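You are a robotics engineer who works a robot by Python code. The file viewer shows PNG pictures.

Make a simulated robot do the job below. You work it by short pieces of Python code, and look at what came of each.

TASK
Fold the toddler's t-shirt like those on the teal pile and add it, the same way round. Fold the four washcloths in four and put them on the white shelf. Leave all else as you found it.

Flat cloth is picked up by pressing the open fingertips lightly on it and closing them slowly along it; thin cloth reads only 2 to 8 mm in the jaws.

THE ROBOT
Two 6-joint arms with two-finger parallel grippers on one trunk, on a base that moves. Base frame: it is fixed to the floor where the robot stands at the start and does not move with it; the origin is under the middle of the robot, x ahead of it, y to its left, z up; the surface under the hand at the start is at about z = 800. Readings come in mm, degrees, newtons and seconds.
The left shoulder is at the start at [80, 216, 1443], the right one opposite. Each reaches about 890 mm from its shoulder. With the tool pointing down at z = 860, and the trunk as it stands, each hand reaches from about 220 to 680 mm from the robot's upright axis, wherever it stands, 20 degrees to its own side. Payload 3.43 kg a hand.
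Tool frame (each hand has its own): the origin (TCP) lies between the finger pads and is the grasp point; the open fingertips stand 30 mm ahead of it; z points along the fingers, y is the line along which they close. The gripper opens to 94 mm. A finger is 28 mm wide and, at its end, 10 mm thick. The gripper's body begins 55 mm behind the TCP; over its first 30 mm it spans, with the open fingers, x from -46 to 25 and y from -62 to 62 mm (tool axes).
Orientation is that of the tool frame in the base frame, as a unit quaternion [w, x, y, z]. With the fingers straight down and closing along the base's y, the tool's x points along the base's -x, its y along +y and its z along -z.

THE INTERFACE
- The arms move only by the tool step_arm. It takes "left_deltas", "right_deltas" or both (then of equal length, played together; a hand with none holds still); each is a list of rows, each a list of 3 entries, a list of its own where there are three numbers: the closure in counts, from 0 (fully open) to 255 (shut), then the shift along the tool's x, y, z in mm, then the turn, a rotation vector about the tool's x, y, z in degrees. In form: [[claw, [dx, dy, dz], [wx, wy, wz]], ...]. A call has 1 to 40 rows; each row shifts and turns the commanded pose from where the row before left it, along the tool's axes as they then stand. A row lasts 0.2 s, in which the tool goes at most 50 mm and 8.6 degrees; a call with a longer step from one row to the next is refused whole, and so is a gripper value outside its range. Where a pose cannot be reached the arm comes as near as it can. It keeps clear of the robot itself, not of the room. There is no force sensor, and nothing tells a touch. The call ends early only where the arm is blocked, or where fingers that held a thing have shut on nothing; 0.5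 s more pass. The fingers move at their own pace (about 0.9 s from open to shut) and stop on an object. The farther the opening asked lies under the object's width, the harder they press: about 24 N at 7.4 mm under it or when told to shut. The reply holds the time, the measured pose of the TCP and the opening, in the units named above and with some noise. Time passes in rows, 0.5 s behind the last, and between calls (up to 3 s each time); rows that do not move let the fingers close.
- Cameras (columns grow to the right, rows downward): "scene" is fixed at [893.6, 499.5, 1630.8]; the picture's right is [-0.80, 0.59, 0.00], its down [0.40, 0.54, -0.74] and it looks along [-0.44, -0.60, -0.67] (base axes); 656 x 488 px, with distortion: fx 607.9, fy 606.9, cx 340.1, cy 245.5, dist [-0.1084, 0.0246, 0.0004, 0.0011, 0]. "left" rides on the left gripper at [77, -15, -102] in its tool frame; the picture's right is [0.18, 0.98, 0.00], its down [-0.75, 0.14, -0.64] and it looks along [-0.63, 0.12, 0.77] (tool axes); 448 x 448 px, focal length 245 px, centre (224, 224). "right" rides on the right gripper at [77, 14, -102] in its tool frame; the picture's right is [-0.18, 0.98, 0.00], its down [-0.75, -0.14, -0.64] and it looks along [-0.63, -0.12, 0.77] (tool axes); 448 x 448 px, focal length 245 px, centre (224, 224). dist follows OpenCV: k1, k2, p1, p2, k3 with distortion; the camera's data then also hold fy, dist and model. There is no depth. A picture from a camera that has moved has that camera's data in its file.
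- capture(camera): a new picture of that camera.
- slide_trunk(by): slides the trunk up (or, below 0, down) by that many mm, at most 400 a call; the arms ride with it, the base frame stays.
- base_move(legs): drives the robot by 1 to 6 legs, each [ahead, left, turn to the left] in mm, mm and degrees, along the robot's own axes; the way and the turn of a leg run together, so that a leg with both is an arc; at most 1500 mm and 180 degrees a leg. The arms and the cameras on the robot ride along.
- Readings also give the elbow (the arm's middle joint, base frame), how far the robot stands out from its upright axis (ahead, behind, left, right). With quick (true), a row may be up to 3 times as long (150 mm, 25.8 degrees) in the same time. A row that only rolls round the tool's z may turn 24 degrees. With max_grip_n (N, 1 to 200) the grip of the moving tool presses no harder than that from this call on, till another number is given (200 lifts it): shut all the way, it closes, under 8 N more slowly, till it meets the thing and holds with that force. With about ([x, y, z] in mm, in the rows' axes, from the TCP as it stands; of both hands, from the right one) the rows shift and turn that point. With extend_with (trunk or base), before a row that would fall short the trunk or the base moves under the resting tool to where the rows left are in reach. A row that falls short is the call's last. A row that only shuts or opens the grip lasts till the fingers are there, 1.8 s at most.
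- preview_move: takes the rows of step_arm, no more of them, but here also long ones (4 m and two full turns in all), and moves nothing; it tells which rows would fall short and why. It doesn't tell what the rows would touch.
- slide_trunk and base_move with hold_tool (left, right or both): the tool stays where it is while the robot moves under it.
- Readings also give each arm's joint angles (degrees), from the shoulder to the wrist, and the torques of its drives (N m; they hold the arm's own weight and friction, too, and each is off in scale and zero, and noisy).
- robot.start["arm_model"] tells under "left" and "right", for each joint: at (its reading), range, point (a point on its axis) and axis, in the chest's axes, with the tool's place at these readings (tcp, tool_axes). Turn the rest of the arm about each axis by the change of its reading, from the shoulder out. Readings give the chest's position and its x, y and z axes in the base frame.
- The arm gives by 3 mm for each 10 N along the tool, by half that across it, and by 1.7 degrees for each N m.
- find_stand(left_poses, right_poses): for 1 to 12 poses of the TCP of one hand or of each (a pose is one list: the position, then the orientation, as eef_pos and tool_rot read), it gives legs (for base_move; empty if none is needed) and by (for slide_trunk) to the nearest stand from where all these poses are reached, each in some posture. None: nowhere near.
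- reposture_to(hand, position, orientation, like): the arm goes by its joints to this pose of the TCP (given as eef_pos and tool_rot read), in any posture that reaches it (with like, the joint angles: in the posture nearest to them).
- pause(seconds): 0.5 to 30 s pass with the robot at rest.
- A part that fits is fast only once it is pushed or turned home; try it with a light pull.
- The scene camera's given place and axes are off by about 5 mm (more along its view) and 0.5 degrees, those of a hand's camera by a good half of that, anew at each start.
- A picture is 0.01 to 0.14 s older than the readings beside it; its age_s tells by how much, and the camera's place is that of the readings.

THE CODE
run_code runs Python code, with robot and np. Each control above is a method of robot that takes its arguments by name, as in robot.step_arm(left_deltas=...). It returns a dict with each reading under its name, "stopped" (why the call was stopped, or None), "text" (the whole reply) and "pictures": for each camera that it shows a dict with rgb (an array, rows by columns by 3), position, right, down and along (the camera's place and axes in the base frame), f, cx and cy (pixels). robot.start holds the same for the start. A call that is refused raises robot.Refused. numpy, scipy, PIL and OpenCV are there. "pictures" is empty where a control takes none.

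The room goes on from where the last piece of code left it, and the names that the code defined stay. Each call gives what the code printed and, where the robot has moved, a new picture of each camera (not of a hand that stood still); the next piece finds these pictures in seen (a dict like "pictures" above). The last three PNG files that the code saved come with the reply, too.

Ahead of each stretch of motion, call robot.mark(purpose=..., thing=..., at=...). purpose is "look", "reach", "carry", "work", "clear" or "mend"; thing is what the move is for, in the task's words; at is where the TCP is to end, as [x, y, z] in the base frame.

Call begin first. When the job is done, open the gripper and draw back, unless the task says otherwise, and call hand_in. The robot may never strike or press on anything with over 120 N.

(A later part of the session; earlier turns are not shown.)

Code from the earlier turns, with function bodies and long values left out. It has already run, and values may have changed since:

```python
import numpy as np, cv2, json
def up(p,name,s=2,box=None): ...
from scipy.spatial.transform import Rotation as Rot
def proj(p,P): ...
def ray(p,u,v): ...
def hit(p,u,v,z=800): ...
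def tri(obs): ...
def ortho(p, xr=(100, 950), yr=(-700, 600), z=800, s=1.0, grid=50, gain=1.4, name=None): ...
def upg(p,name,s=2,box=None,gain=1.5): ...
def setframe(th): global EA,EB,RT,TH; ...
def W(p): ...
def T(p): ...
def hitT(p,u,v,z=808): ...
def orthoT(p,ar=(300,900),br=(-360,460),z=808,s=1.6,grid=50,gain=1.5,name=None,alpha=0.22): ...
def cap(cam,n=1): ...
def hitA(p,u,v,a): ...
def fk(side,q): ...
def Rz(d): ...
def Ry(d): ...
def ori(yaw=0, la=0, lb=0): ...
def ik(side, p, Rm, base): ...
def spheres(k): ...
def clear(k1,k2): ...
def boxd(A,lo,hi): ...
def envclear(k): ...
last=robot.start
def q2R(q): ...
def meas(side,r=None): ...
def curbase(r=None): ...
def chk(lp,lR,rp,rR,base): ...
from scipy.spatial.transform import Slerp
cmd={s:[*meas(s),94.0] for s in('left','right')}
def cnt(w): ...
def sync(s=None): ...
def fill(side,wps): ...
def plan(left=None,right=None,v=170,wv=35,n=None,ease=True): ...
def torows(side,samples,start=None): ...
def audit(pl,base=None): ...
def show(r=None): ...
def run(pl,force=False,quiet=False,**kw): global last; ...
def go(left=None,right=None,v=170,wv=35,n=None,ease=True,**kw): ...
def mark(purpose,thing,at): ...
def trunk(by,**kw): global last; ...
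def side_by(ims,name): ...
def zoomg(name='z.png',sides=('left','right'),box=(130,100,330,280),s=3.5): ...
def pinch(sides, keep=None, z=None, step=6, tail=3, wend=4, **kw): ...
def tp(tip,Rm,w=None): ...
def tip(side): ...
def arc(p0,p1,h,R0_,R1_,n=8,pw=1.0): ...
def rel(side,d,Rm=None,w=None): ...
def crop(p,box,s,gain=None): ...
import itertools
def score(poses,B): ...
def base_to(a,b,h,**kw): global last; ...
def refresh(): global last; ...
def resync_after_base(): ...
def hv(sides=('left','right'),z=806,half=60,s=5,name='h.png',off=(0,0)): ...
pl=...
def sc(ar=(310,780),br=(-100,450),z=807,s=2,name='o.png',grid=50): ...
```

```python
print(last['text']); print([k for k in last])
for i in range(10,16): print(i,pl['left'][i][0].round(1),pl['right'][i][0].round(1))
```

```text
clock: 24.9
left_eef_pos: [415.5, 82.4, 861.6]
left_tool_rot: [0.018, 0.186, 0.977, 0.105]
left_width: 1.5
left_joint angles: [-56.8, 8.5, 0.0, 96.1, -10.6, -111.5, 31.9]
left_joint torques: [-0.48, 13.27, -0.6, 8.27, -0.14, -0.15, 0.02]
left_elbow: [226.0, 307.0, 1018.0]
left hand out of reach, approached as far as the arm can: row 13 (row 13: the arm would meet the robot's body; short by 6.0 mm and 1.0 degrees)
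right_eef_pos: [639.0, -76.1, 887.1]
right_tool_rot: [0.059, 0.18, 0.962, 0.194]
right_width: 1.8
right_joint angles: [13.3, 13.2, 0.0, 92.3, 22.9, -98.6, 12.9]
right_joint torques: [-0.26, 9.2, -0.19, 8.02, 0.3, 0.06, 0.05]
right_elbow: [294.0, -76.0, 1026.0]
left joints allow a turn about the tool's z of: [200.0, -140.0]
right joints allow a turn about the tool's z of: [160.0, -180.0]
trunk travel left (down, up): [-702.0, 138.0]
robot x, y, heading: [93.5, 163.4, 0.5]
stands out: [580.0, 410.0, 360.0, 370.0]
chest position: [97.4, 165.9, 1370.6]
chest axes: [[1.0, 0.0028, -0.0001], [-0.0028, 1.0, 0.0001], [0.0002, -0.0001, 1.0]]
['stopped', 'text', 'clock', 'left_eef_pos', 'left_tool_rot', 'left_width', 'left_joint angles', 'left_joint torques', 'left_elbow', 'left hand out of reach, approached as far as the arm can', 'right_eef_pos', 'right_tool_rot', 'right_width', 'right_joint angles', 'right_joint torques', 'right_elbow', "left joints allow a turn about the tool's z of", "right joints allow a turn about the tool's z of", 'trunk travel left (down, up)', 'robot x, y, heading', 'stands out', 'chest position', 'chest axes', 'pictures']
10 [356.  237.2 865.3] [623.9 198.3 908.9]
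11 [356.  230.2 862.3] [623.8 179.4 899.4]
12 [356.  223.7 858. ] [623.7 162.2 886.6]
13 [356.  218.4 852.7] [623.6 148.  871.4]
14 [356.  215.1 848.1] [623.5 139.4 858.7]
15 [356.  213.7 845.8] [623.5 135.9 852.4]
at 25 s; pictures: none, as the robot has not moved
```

```python
sync()
print('my clearance there',chk(*cmd['left'][:2],*cmd['right'][:2],curbase()))
def preview(pl):
    r=robot.preview_move(**{s+'_deltas':torows(s,pl[s][:40]) for s in pl}); return r
pl=plan(left=[tp((356,226,822),ori(0,0,-6)),tp((356,222,817),ori(0,0,-3))],right=[tp((625,158,842),ori(0,-2,-24)),tp((625,146,826),ori(0,0,-24))],v=70)
print(audit(pl)); r=preview(pl); print(r)
```

```text
my clearance there (array([ 3., 16., 67., 85., 64.]), array([ -57.,    9.,    0.,   96.,  -11., -112.,   32.]), array([ 13.,  13.,   0.,  92.,  23., -99.,  13.]))
(array([ 4., 17., 70., 77., 65.]), array([0, 0, 0, 4, 4]), 5)
{'stopped': None, 'text': 'every row is in reach', 'every row is in reach': '', 'pictures': {}}
at 25 s; pictures: scene
```

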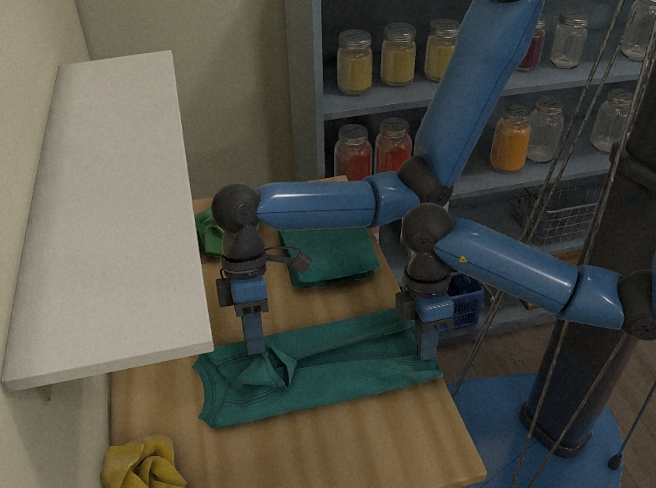

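```python
def run(pl,force=False,quiet=False,**kw):
    global last
    a=audit(pl)
    if not quiet: print('audit',a)
    if not force:
        assert a[0][:2].min()>=0 and a[0][2]>5 and a[0][3:].min()>8, 'audit failed %s'%(a,)
        r=preview(pl); assert 'every row is in reach' in r['text'], r['text']
    N=a[2]
    for i in range(0,N,40):
        args={s+'_deltas':torows(s,pl[s][i:i+40]) for s in pl}
        last=robot.step_arm(**args,**kw)
        for s in pl: cmd[s]=list(pl[s][i:i+40][-1])
        if last['stopped'] or 'out of reach' in last['text']:
            print('STOPPED',last['stopped'],last['text']); show(); sync(); raise RuntimeError('stopped')
    if not quiet: show()
    return last
run(pl); sc(); zoomg(box=(100,20,340,270),s=3)
```

```text
audit (array([ 4., 17., 70., 77., 65.]), array([0, 0, 0, 4, 4]), 5)
left [356.2 220.7 846.5] err [ 0.2  0.3 -0.5] ang 0.5 w 1.5 tq [0.01, 12.47, -0.18, 7.83, -0.07, -0.13, -0.03]
right [626.6 134.3 854.1] err [1.6 0.5 0.7] ang 0.3 w 1.8 tq [0.43, 9.12, -0.17, 7.62, 0.39, -0.06, -0.01]
base [  30.   190.2   21.6 1370.6] stopped None t 27.2
at 27 s; pictures: scene, right, left, o.png, z.png
```

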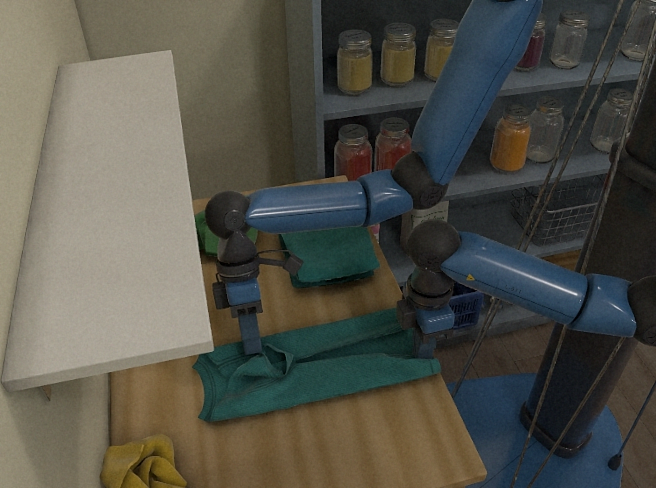

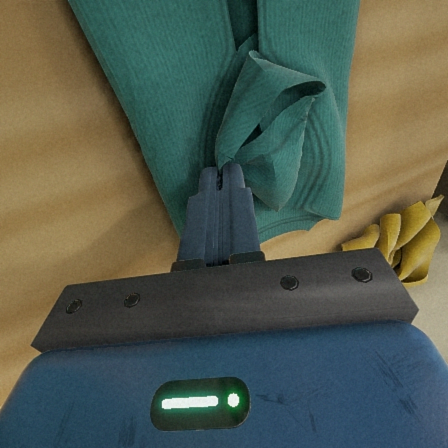

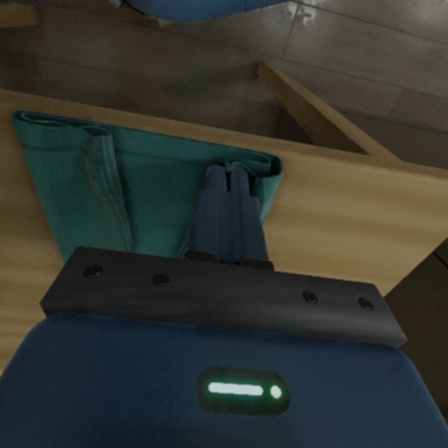

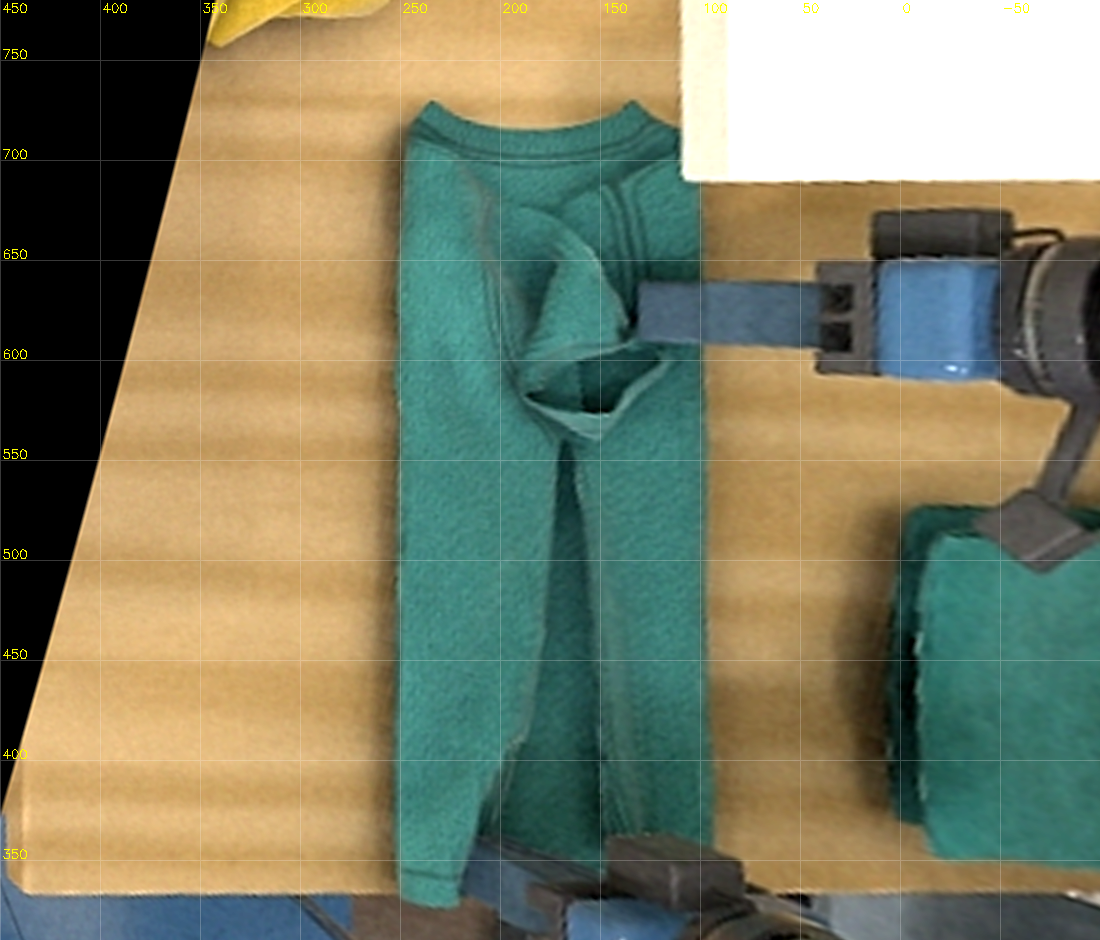

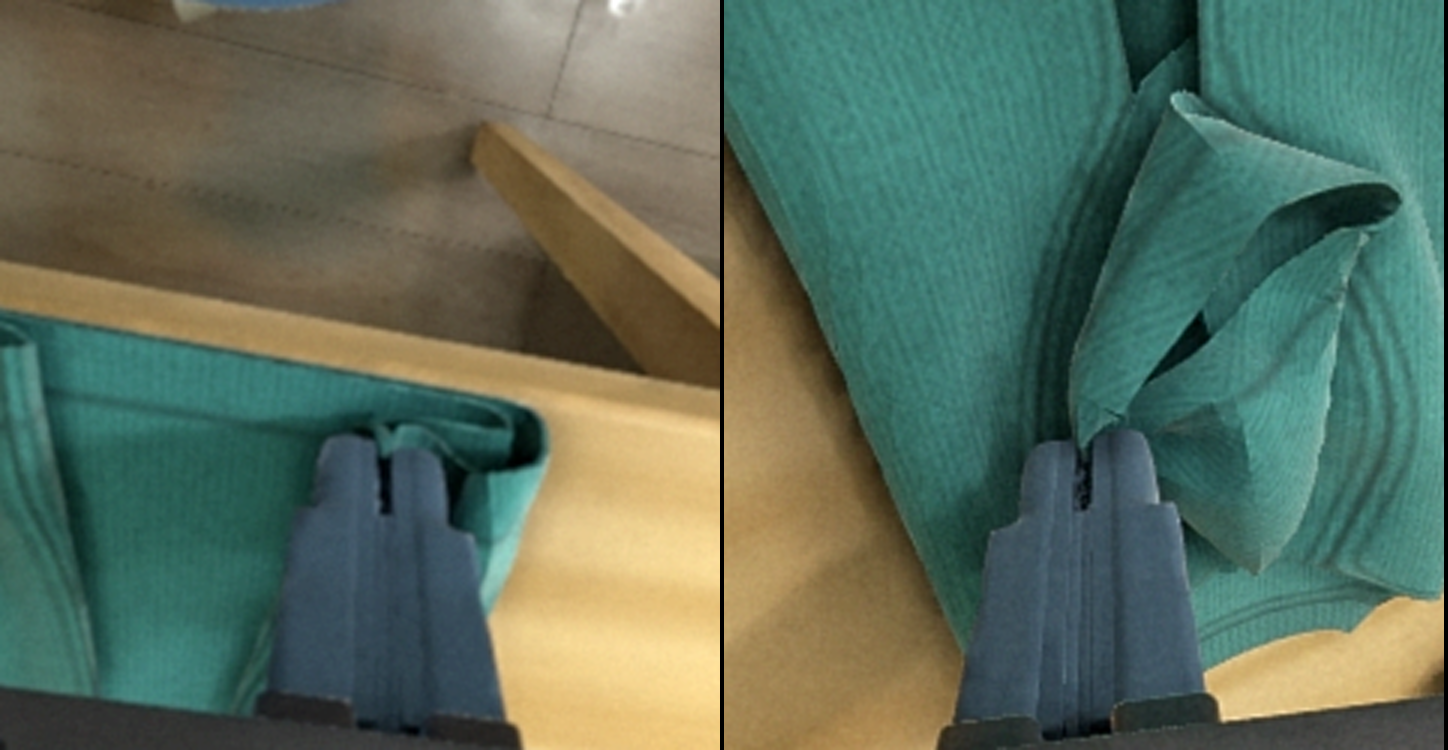

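```python
mark('clear',"toddler's t-shirt",(610,80,890))
t=tip('left'); tr=tip('right')
pl={'left':[tp(t+d,Rm,w) for d,Rm,w in [((0,0,0),ori(0,0,-3),12),((0,-3,0),ori(0,0,-1),20),((0,-6,0),ori(0,0,1),20),((0,-14,-1),ori(0,0,4),20),((0,-24,-2),ori(0,0,7),20),((0,-34,-2),ori(0,0,10),20),((1,-42,1),ori(0,0,12),20),((4,-46,12),ori(0,0,12),20),((10,-44,30),ori(0,0,11),20),((16,-40,44),ori(0,0,10),20)]],
 'right':[tp(tr+d,Rm,w) for d,Rm,w in [((0,0,0),ori(0,0,-24),12),((0,-4,0),ori(0,0,-22),22),((0,-8,0),ori(0,0,-19),28),((0,-16,-1),ori(0,0,-15),28),((0,-28,-2),ori(0,0,-11),28),((0,-40,-2),ori(0,0,-7),28),((-1,-50,2),ori(0,0,-4),28),((-4,-56,14),ori(0,0,-2),28),((-10,-58,32),ori(0,0,0),28),((-16,-58,46),ori(0,0,0),28)]]}
run(pl); sc(); zoomg(box=(100,20,400,270),s=2.6)
```

```text
audit (array([10.,  4., 50., 69., 43.]), array([9, 9, 9, 5, 9]), 10)
left [372.1 186.8 890.4] err [ 0.1 -0.5 -0.1] ang 0.5 w 19.5 tq [-0.96, 13.96, -0.37, 7.45, 0.25, 0.02, 0.03]
right [609.9  87.5 901.8] err [ 0.9 -0.5 -0.2] ang 0.5 w 27.9 tq [0.47, 8.9, -0.23, 7.33, 0.08, -0.09, -0.02]
base [  30.1  190.    21.6 1370.6] stopped None t 30.1
at 30 s; pictures: scene, right, left, o.png, z.png
```

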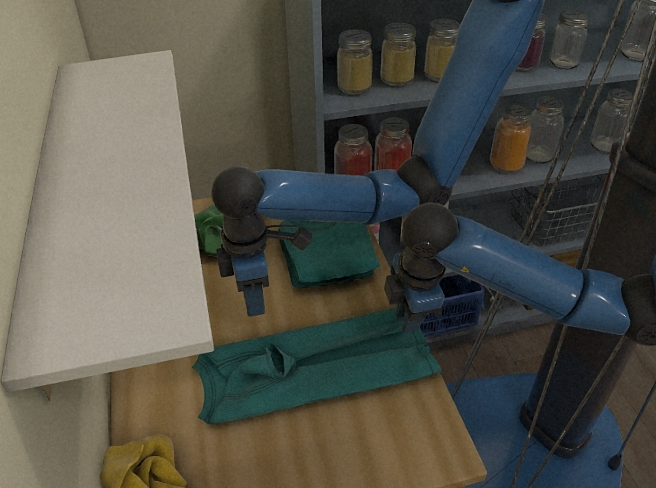

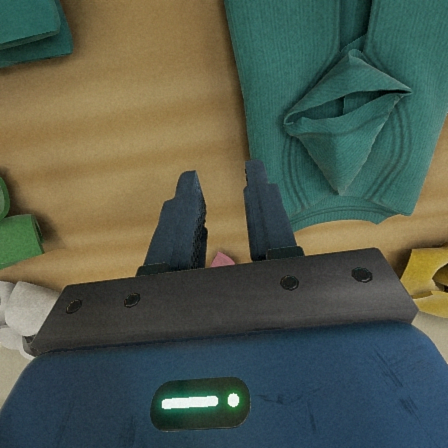

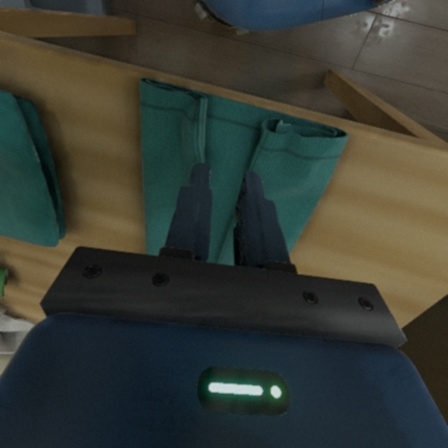

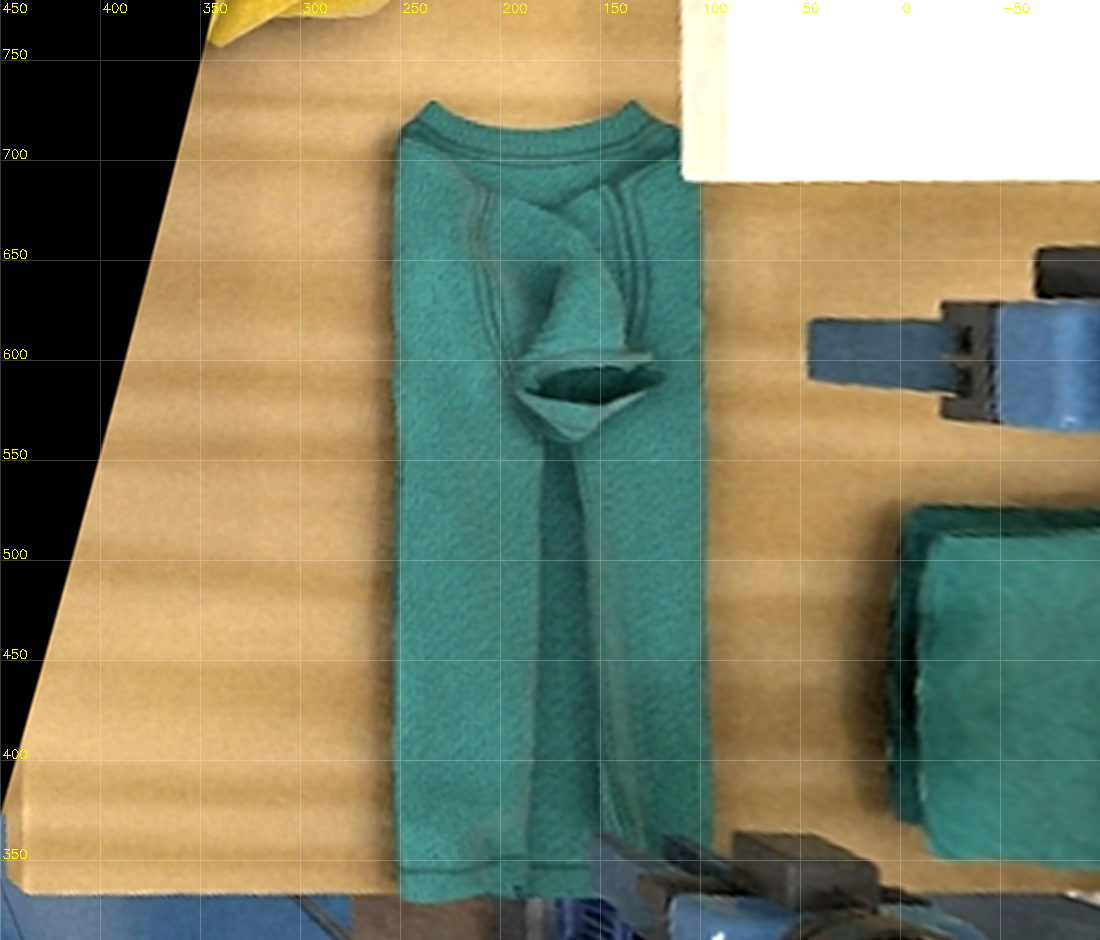

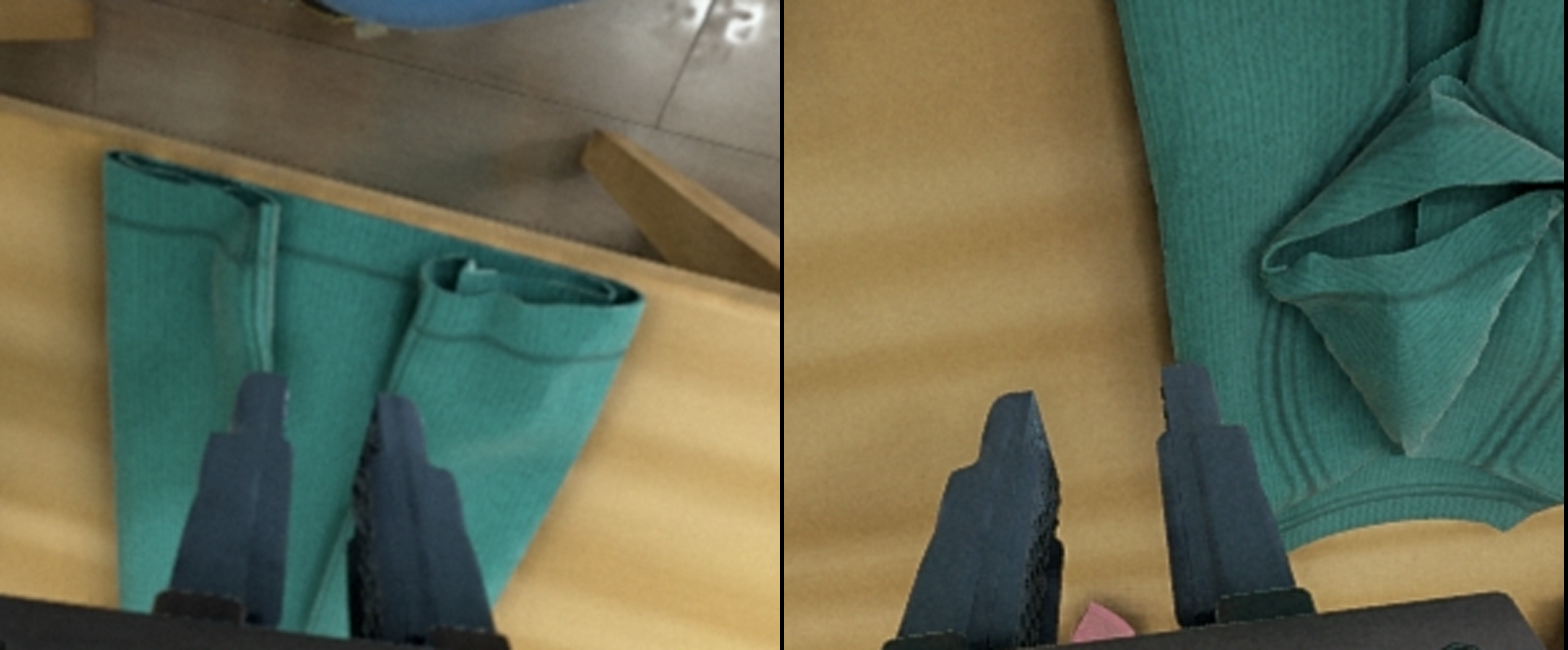

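```python
S5=cap('scene',4);R5=cap('right',3);L5=cap('left',3)
side_by([crop(S5,(220,330,320,400),8),crop(R5,(270,30,430,210),4.5)],'a.png')
def tT(obs):
    X,e=tri(obs); return T(X).round(1),np.array(e).tolist()
print(tT([(S5,*proj(S5,W((588,191,807)))),(R5,412,91)]))
print(tT([(S5,*proj(S5,W((592,120,807)))),(R5,285,121)]))
print(tT([(S5,*proj(S5,W((559,165,807)))),(R5,354,50)]))
```

```text
(array([589.8, 211. , 834.3]), [[0.2, 0.0], [-0.2, 0.5]])
(array([594.4, 134.5, 825.6]), [[-0.7, -0.2], [0.5, -1.8]])
(array([561.6, 177.2, 823.3]), [[-0.5, 0.0], [0.5, -1.7]])
at 30 s; pictures: a.png
```

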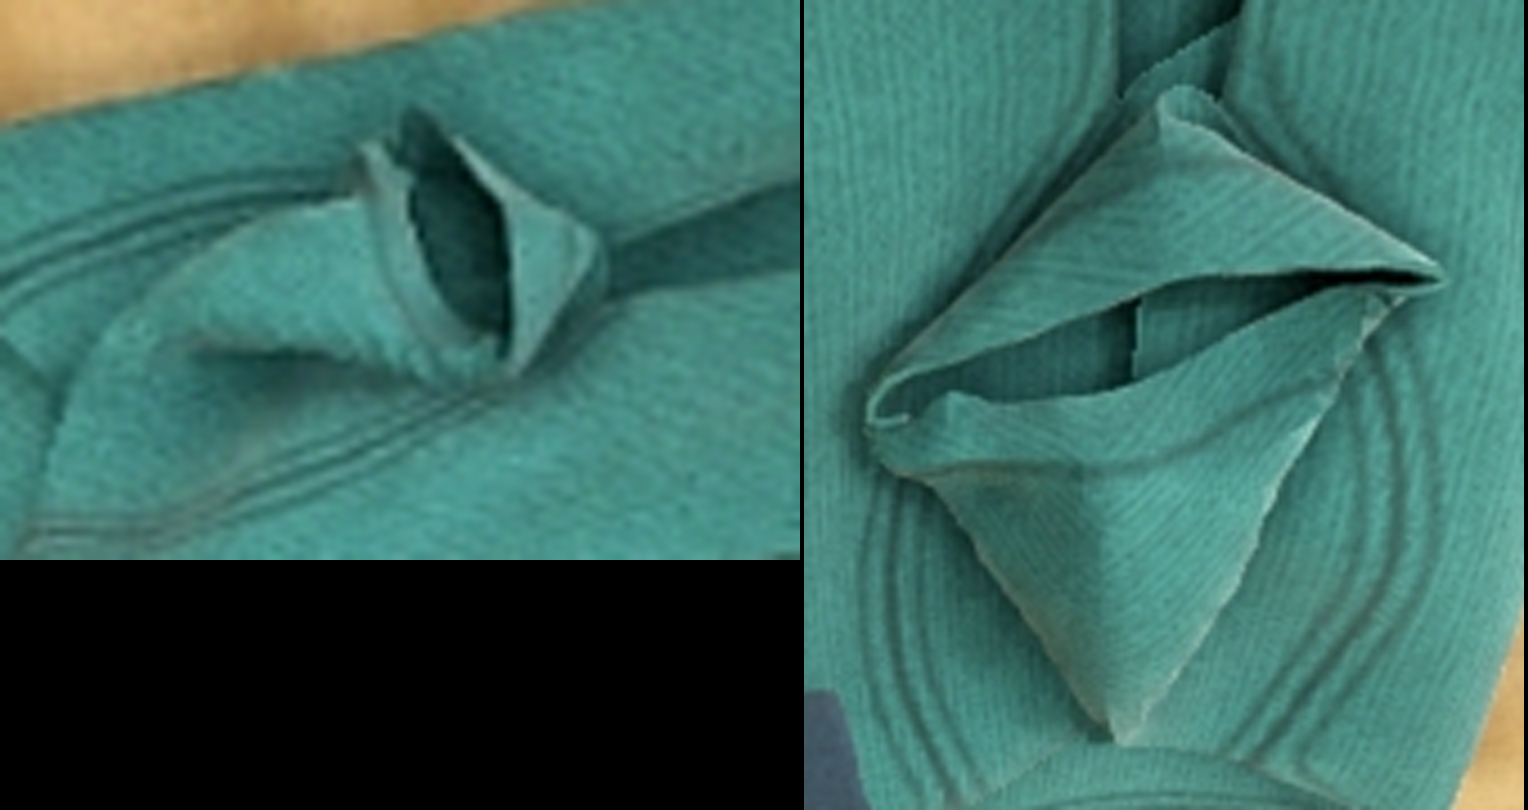

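```python
def tilt(az,t,yaw):
    # wrist leans t degrees toward azimuth az (table frame); yaw as in ori
    return ori(yaw,t*np.cos(np.radians(az)),t*np.sin(np.radians(az)))
def pv(lp,rp,B,nrow=6):
    C=curbase(); Rr=Rz(C[2]-B[2]); pl={}
    for s,x in(('left',lp),('right',rp)):
        if x is None: continue
        seq=x if isinstance(x,list) else [x]; out=[]; prev=cmd[s]
        for y in seq:
            p=Rr@(np.array(y[0])-[B[0],B[1],B[3]])+[C[0],C[1],C[3]]; Rm=Rr@y[1]
            sl=Slerp([0,1],Rot.from_matrix(np.array([prev[1],Rm])))
            k=nrow if prev is cmd[s] else 1
            out+=[(prev[0]+(p-prev[0])*t,sl(t).as_matrix(),cmd[s][2]) for t in np.linspace(0,1,k+1)[1:]]; prev=(p,Rm)
        pl[s]=out
    return preview(pl)['text']
bc=177
def hemposes(t0,toe,t1,toe1,aend=705):
    Ls=[];Rs=[]
    for (a,z),f in zip([(335,808),(400,900),(520,935),(640,890),(aend,828)],(0,.3,.6,.85,1)):
        t=t0+(t1-t0)*f; to=toe+(toe1-toe)*f; sp=9*f
        Rl=Rot.from_rotvec(np.radians([-sp,0,0])).as_matrix()@tilt(180-to,t,-90-to); Rr=Rot.from_rotvec(np.radians([sp,0,0])).as_matrix()@tilt(180+to,t,90+to)
        Ls.append(tp((a,bc+56,z),Rl)); Rs.append(tp((a,bc-56,z),Rr))
    return Ls,Rs
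res=[]
for ra,cz,t0,t1 in itertools.product((-60,-30,0,30),(1300,1340,1370,1410),(30,40),(0,10,20)):
    Ls,Rs=hemposes(t0,12,t1,0); B=(ra,bc,0,cz)
    m=np.array([chk(l[0],l[1],r[0],r[1],B)[0] for l,r in zip(Ls,Rs)])
    res.append((min(m[:,:2].min(),m[:,3:].min()/3),B,t0,t1,m.min(0),m[:,0]))
res.sort(key=lambda x:-x[0])
for x in res[:14]: print(x)
Ls,Rs=hemposes(40,12,10,0)
for l,r in zip(Ls,Rs): print(chk(l[0],l[1],r[0],r[1],(0,bc,0,1370)))
```

```text
(np.float64(20.0), (30, 177, 0, 1410), 30, 20, array([20., 20., 37., 72., 72.]), array([33., 21., 25., 36., 20.]))
(np.float64(20.0), (30, 177, 0, 1410), 40, 20, array([20., 20., 45., 72., 72.]), array([35., 21., 30., 37., 20.]))
(np.float64(18.0), (0, 177, 0, 1370), 30, 20, array([18., 18., 37., 72., 72.]), array([27., 18., 19., 31., 18.]))
(np.float64(18.0), (0, 177, 0, 1370), 40, 20, array([18., 18., 45., 72., 72.]), array([29., 18., 23., 33., 18.]))
(np.float64(15.0), (30, 177, 0, 1370), 30, 20, array([15., 15., 37., 72., 72.]), array([25., 15., 18., 29., 31.]))
(np.float64(15.0), (30, 177, 0, 1370), 40, 10, array([15., 15., 45., 48., 61.]), array([28., 15., 15., 23., 17.]))
(np.float64(15.0), (30, 177, 0, 1370), 40, 20, array([15., 15., 45., 72., 72.]), array([28., 15., 22., 30., 31.]))
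(np.float64(13.0), (-30, 177, 0, 1340), 30, 20, array([13., 13., 37., 72., 72.]), array([24., 18., 15., 29., 13.]))
(np.float64(13.0), (-30, 177, 0, 1340), 40, 20, array([13., 13., 45., 72., 72.]), array([26., 17., 19., 31., 13.]))
(np.float64(13.0), (0, 177, 0, 1340), 30, 20, array([13., 13., 37., 72., 72.]), array([22., 14., 13., 26., 26.]))
(np.float64(13.0), (0, 177, 0, 1340), 40, 20, array([13., 13., 45., 72., 72.]), array([24., 13., 18., 28., 26.]))
(np.float64(12.0), (-30, 177, 0, 1300), 40, 20, array([12., 12., 45., 72., 72.]), array([18., 12., 12., 24., 21.]))
(np.float64(11.0), (0, 177, 0, 1340), 40, 10, array([11., 11., 45., 48., 61.]), array([24., 14., 11., 21., 11.]))
(np.float64(11.0), (30, 177, 0, 1340), 30, 20, array([11., 11., 37., 72., 72.]), array([20., 11., 12., 24., 39.]))
(array([29., 29., 45., 76., 76.]), array([-50., -30.,   0., 118., -28., -58., -43.]), array([-50., -30.,   0., 118., -28., -58., -43.]))
(array([ 18.,  18.,  45., 130., 130.]), array([-33., -16.,   0., 129., -11., -83., -66.]), array([-33., -16.,   0., 129., -11., -83., -66.]))
(array([ 16.,  16.,  49., 159., 159.]), array([-21.,   8.,   0., 114.,  -1., -99., -74.]), array([-21.,   8.,   0., 114.,  -1., -99., -74.]))
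(array([26., 26., 56., 61., 61.]), array([-14.,  28.,   0.,  78.,   4., -89., -76.]), array([-14.,  28.,   0.,  78.,   4., -89., -76.]))
(array([ 4.,  4., 58., 48., 66.]), array([-12.,  48.,   0.,  32.,   7., -68., -79.]), array([-12.,  48.,   0.,  32.,   7., -68., -79.]))
at 30 s; pictures: none, as the robot has not moved
```

```python
for B in [(30,bc,0,1370),(0,bc,0,1370),(0,bc,0,1330),(30,bc,0,1340)]:
  for t0 in (35,45):
    Ls,Rs=hemposes(t0,10,0,0,675)
    m=np.array([chk(l[0],l[1],r[0],r[1],B)[0] for l,r in zip(Ls,Rs)])
    print(B,t0,m[:,0],m[:,2],pv(Ls[0],Rs[0],B,8)[:400])
```

```text
(30, 177, 0, 1370) 35 [27. 16.  7. 16. 13.] [39. 41. 47. 55. 60.] every row is in reach
(30, 177, 0, 1370) 45 [30. 15. 11. 17. 13.] [45. 44. 48. 55. 60.] left hand would fall short: row 6, 7, 8 (row 6: the arm would meet the robot's body; short by 14.0 mm and 7.0 degrees; no clear posture reaches the last pose from here; it does with the base -71.0 mm ahead and 71.0 to the left; it does with the tool turned by [3.0, 15.0, 0.0] degrees about the base axes; with extend_with the robot looks for a place from which the rows are in reach)
right hand woul
(0, 177, 0, 1370) 35 [28. 19.  8. 20.  0.] [39. 41. 47. 55. 60.] every row is in reach
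(0, 177, 0, 1370) 45 [31. 18. 12. 21.  0.] [45. 44. 48. 55. 60.] every row is in reach
(0, 177, 0, 1330) 35 [21. 14.  2. 14.  9.] [39. 41. 47. 55. 60.] every row is in reach
(0, 177, 0, 1330) 45 [24. 12.  5. 14.  9.] [45. 44. 48. 55. 60.] every row is in reach
(30, 177, 0, 1340) 35 [21. 11.  2. 12. 20.] [39. 41. 47. 55. 60.] every row is in reach
(30, 177, 0, 1340) 45 [24. 10.  5. 12. 20.] [45. 44. 48. 55. 60.] left hand would fall short: row 6, 7, 8 (row 6: the arm would meet the robot's body; short by 14.0 mm and 7.0 degrees; no clear posture reaches the last pose from here; it does with the base -71.0 mm ahead and 71.0 to the left; it does with the tool turned by [3.0, 15.0, 0.0] degrees about the base axes; with extend_with the robot looks for a place from which the rows are in reach)
right hand woul
at 30 s; pictures: scene
```

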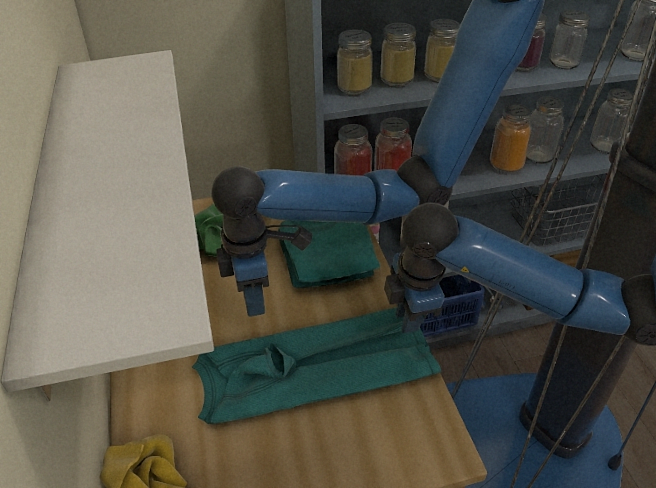

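```python
mark('mend',"toddler's t-shirt",(598,115,856))
pl=plan(left=[((368,240,890),ori(-15,-5,12),28),((362,280,886),ori(-30,-10,15),36),((360,284,884),ori(-36,-12,15),40)],
        right=[tp((598,170,868),ori(0,0,6),10),tp((591,232,850),ori(0,0,13),0),tp((591,236,825),ori(0,0,14),0)],v=150)
run(pl)
pl=plan(right=[tp((591,208,824),ori(0,0,14)),tp((594,180,829),ori(0,0,8)),tp((598,150,828),ori(0,0,-4)),tp((601,118,828),ori(0,0,-12)),tp((600,100,838),ori(0,0,-12)),tp((585,92,868),ori(10,-5,-10))],v=80)
run(pl); sc();
```

```text
audit (array([ 10.,   4.,  50., 112.,  44.]), array([0, 2, 0, 7, 0]), 8)
left [359.6 283.4 883.5] err [-0.4 -0.6 -0.5] ang 0.4 w 38.5 tq [-0.24, 8.21, -0.16, 8.0, 0.25, 0.17, -0.06]
right [592.7 243.1 854.7] err [ 1.7 -0.1  0.6] ang 0.5 w 0.0 tq [0.49, 10.04, 0.08, 8.01, -0.08, -0.19, -0.04]
base [  30.2  190.1   21.6 1370.6] stopped None t 32.1
audit (array([ 21.,   9.,  68., 112.,  75.]), array([ 0, 12,  0,  0,  1]), 13)
left [359.3 283.5 883.5] err [-0.7 -0.5 -0.5] ang 0.5 w 38.5 tq [0.07, 7.93, -0.02, 7.95, 0.32, 0.2, 0.05]
right [583.2  87.1 897.7] err [0.8 0.3 0.3] ang 0.2 w 0.0 tq [0.06, 6.87, -0.08, 8.0, 0.16, 0.04, 0.06]
base [  30.1  190.2   21.6 1370.6] stopped None t 35.2
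at 35 s; pictures: scene, right, left, o.png
```

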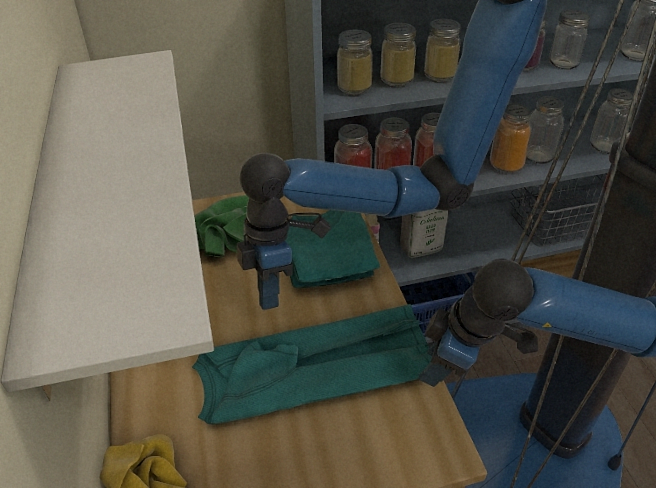

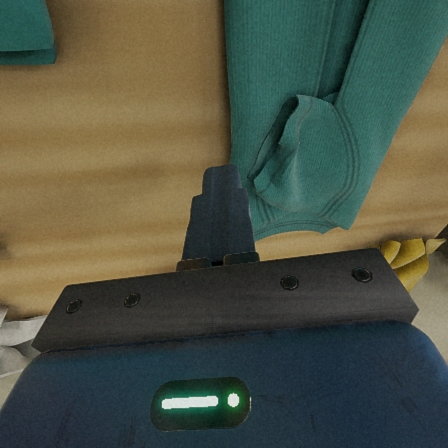

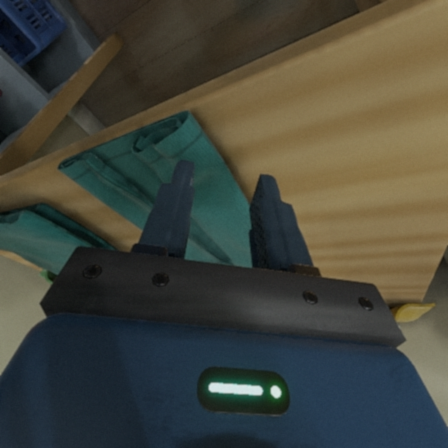

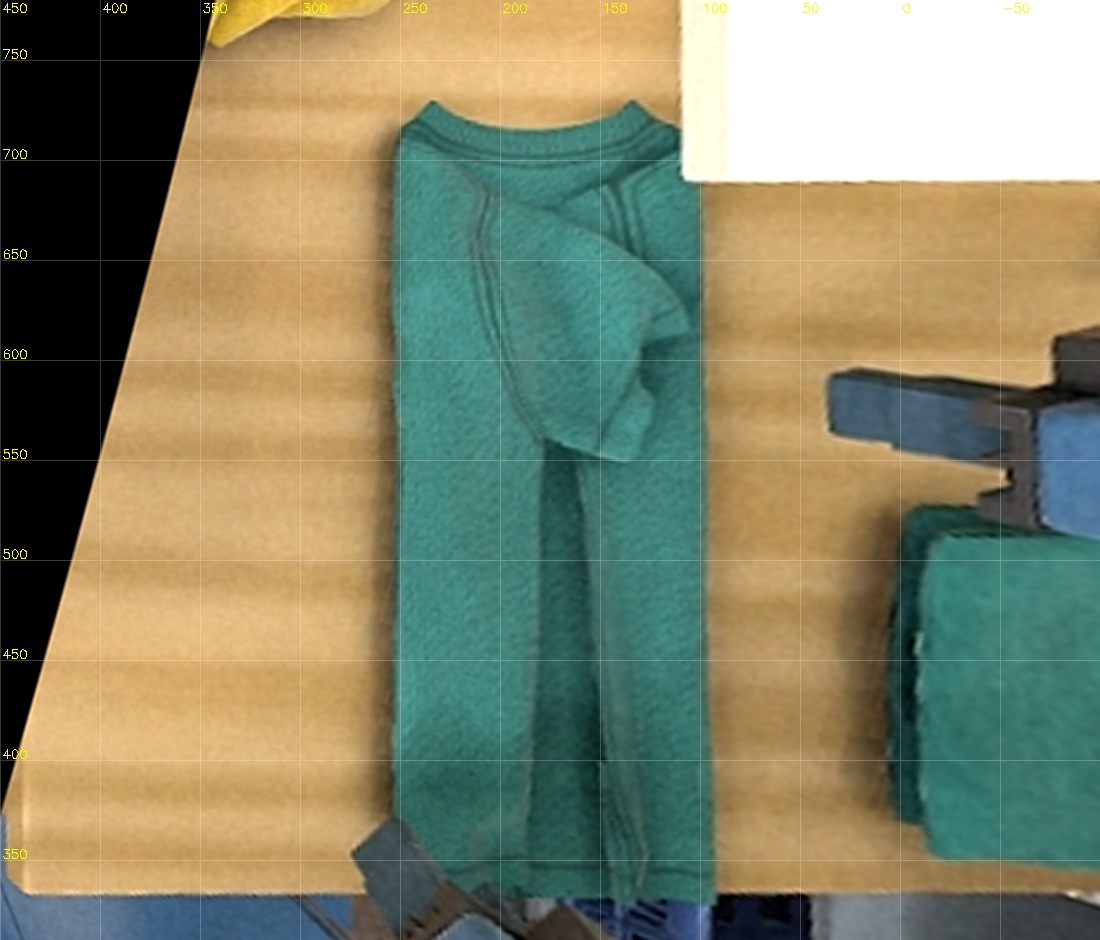

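```python
mark('reach',"toddler's t-shirt",(340,232,850))
base_to(25,177,0,hold_tool='both'); print(last['text'][-420:])
resync_after_base()
RL=tilt(172,36,-98); RR_=tilt(188,36,98)
def ftip(side,sg,w=None,pose=None):
    p,Rm=(pose or cmd[side])[:2]; w=cmd[side][2] if w is None else w
    return p+Rm@np.array([0,sg*w/2,30])
def fpose(pt,Rm,w,sg):
    # pose whose finger sg has the inner edge of its tip at pt
    return (np.array(pt,float)-Rm@np.array([0,sg*w/2,30]),Rm,w)
print(RL[:,1],RR_[:,1])
```

```text
left [359.4 283.8 883.4] err [-0.6 -0.2 -0.6] ang 0.5 w 38.5 tq [-1.21, 2.67, 0.21, 8.28, 0.23, 0.22, 0.02]
right [584.6  88.2 897.6] err [2.2 1.4 0.2] ang 0.3 w 0.0 tq [0.21, 9.87, -0.25, 8.06, 0.17, 0.17, -0.02]
base [  25.4  175.6    0.2 1370.6] stopped None t 38.8
t_joint angles: [-11.0, 19.4, 0.0, 87.7, 9.1, -100.0, 3.5]
right_joint torques: [0.21, 9.87, -0.25, 8.06, 0.17, 0.17, -0.02]
right_elbow: [237.0, -102.0, 1041.0]
trunk travel left (down, up): [-702.0, 138.0]
robot x, y, heading: [90.1, 154.7, -21.1]
stands out: [600.0, 390.0, 320.0, 350.0]
chest position: [87.7, 154.2, 1370.6]
chest axes: [[0.9324, -0.3615, -0.0001], [0.3615, 0.9324, 0.0006], [-0.0001, -0.0006, 1.0]]
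[ 0.8011437  -0.1125934   0.58778525] [-0.8011437  -0.1125934  -0.58778525]
at 39 s; pictures: scene
```

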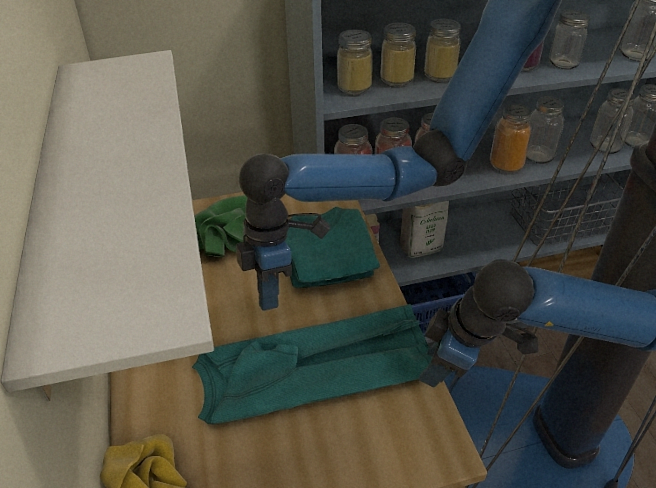

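```python
pl=plan(left=[tp((350,262,852),tilt(160,27,-70),46),fpose((361,233,826),RL,46,1)],right=[tp((450,100,868),tilt(195,22,55),30),fpose((361,120,826),RR_,46,-1)],v=170,wv=40)
run(pl); zoomg(box=(60,20,390,280),s=2.4)
```

```text
audit (array([16., 15., 43., 73., 72.]), array([ 5,  0, 13, 13, 12]), 14)
left [323.9 238.4 837.3] err [-1.2  0.4  0.5] ang 0.3 w 45.5 tq [-0.98, -0.74, -0.45, 8.83, -0.76, 0.15, 0.05]
right [325.5 114.9 836.5] err [ 0.4 -0.1 -0.3] ang 0.2 w 46.1 tq [0.27, 0.24, -0.19, 8.26, -0.35, 0.55, -0.01]
base [  25.4  176.4    0.2 1370.6] stopped None t 42.6
at 43 s; pictures: scene, right, left, z.png
```

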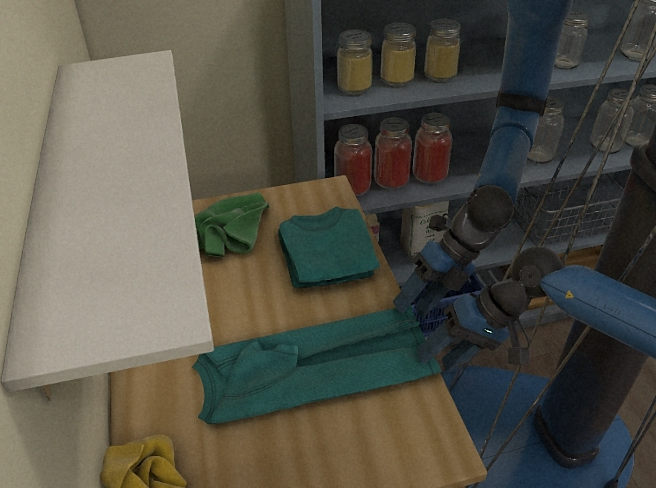

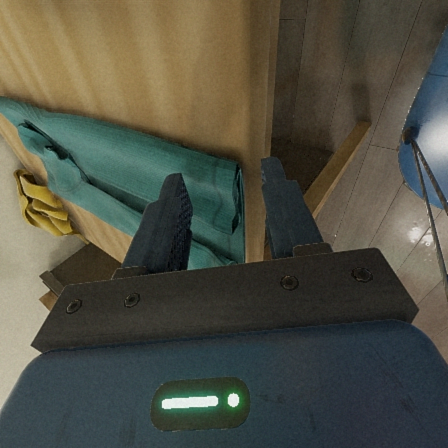

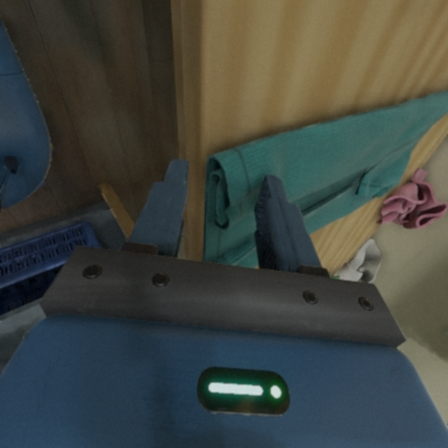

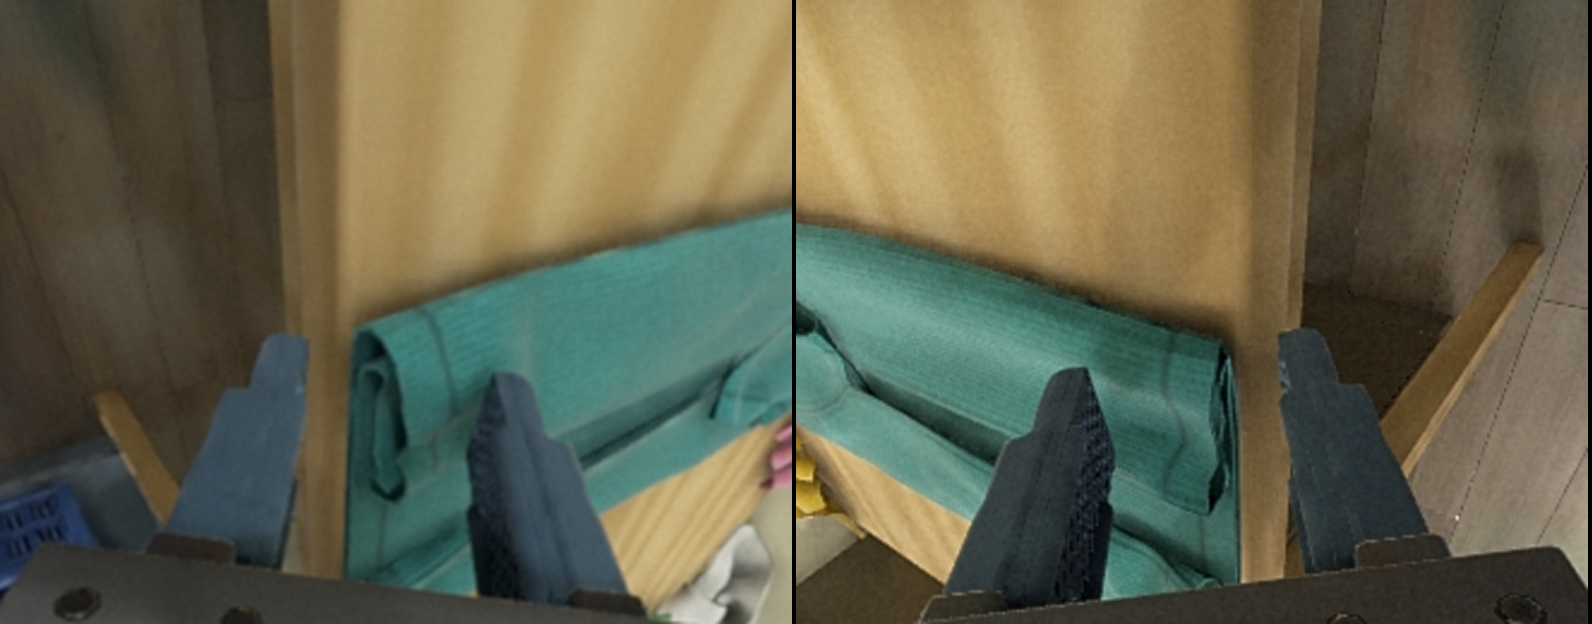

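```python
go(left=[fpose((362,233,803.5),RL,46,1)],right=[fpose((361,120,803.5),RR_,46,-1)],v=50)
zoomg(box=(130,100,330,280))
```

```text
audit (array([28., 27., 43., 56., 57.]), array([0, 0, 0, 3, 3]), 4)
left [324.8 238.5 815. ] err [-1.4  0.5  0.7] ang 0.3 w 45.8 tq [-0.91, -0.65, -0.45, 7.05, -0.43, 0.2, 0.05]
right [324.8 115.4 814.9] err [-0.3  0.4  0.6] ang 0.2 w 46.3 tq [-0.11, -1.0, -0.1, 6.98, -0.14, 0.31, 0.0]
base [  25.   176.4    0.2 1370.7] stopped None t 43.9
at 44 s; pictures: scene, right, left, z.png
```

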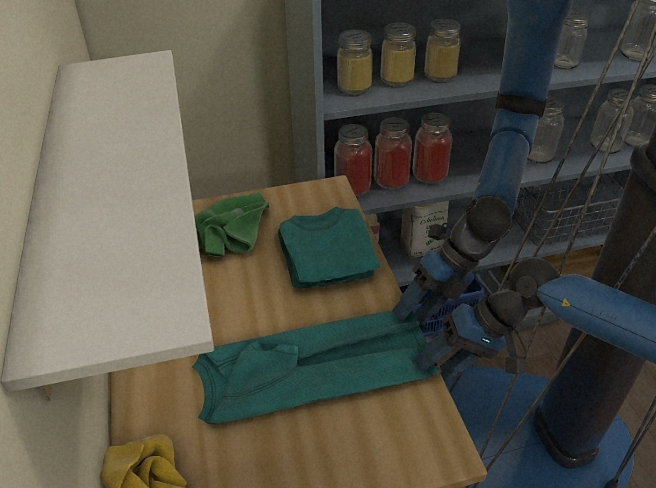

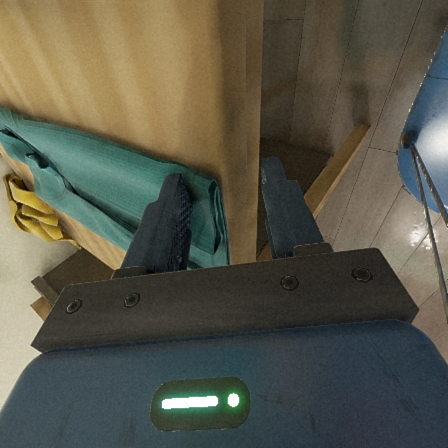

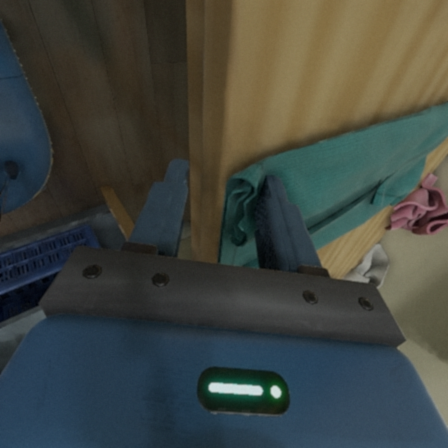

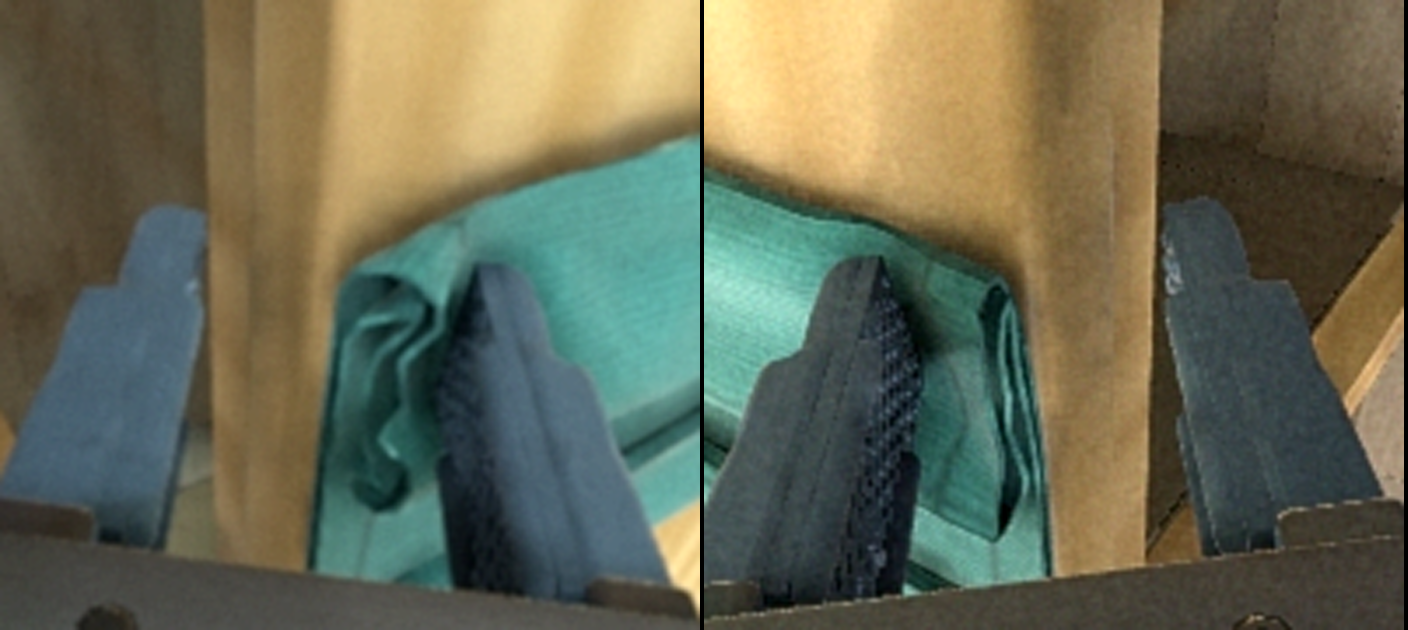

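```python
mark('work',"toddler's t-shirt",(302,238,814))
go(left=[fpose((339,233,803.6),RL,46,1)],right=[fpose((338,120,803.6),RR_,46,-1)],v=40)
zoomg(box=(130,100,330,280))
```

```text
audit (array([30., 30., 43., 57., 58.]), array([3, 3, 0, 0, 0]), 4)
left [302.7 238.7 814.9] err [-0.4  0.7  0.5] ang 0.3 w 46.1 tq [-0.28, -2.07, -0.29, 6.6, -0.22, -0.04, 0.01]
right [302.4 115.4 814.9] err [0.3 0.5 0.5] ang 0.2 w 46.3 tq [0.36, -1.0, -0.08, 7.33, -0.14, 0.12, -0.04]
base [  25.3  176.4    0.2 1370.6] stopped None t 45.0
at 45 s; pictures: scene, right, left, z.png
```

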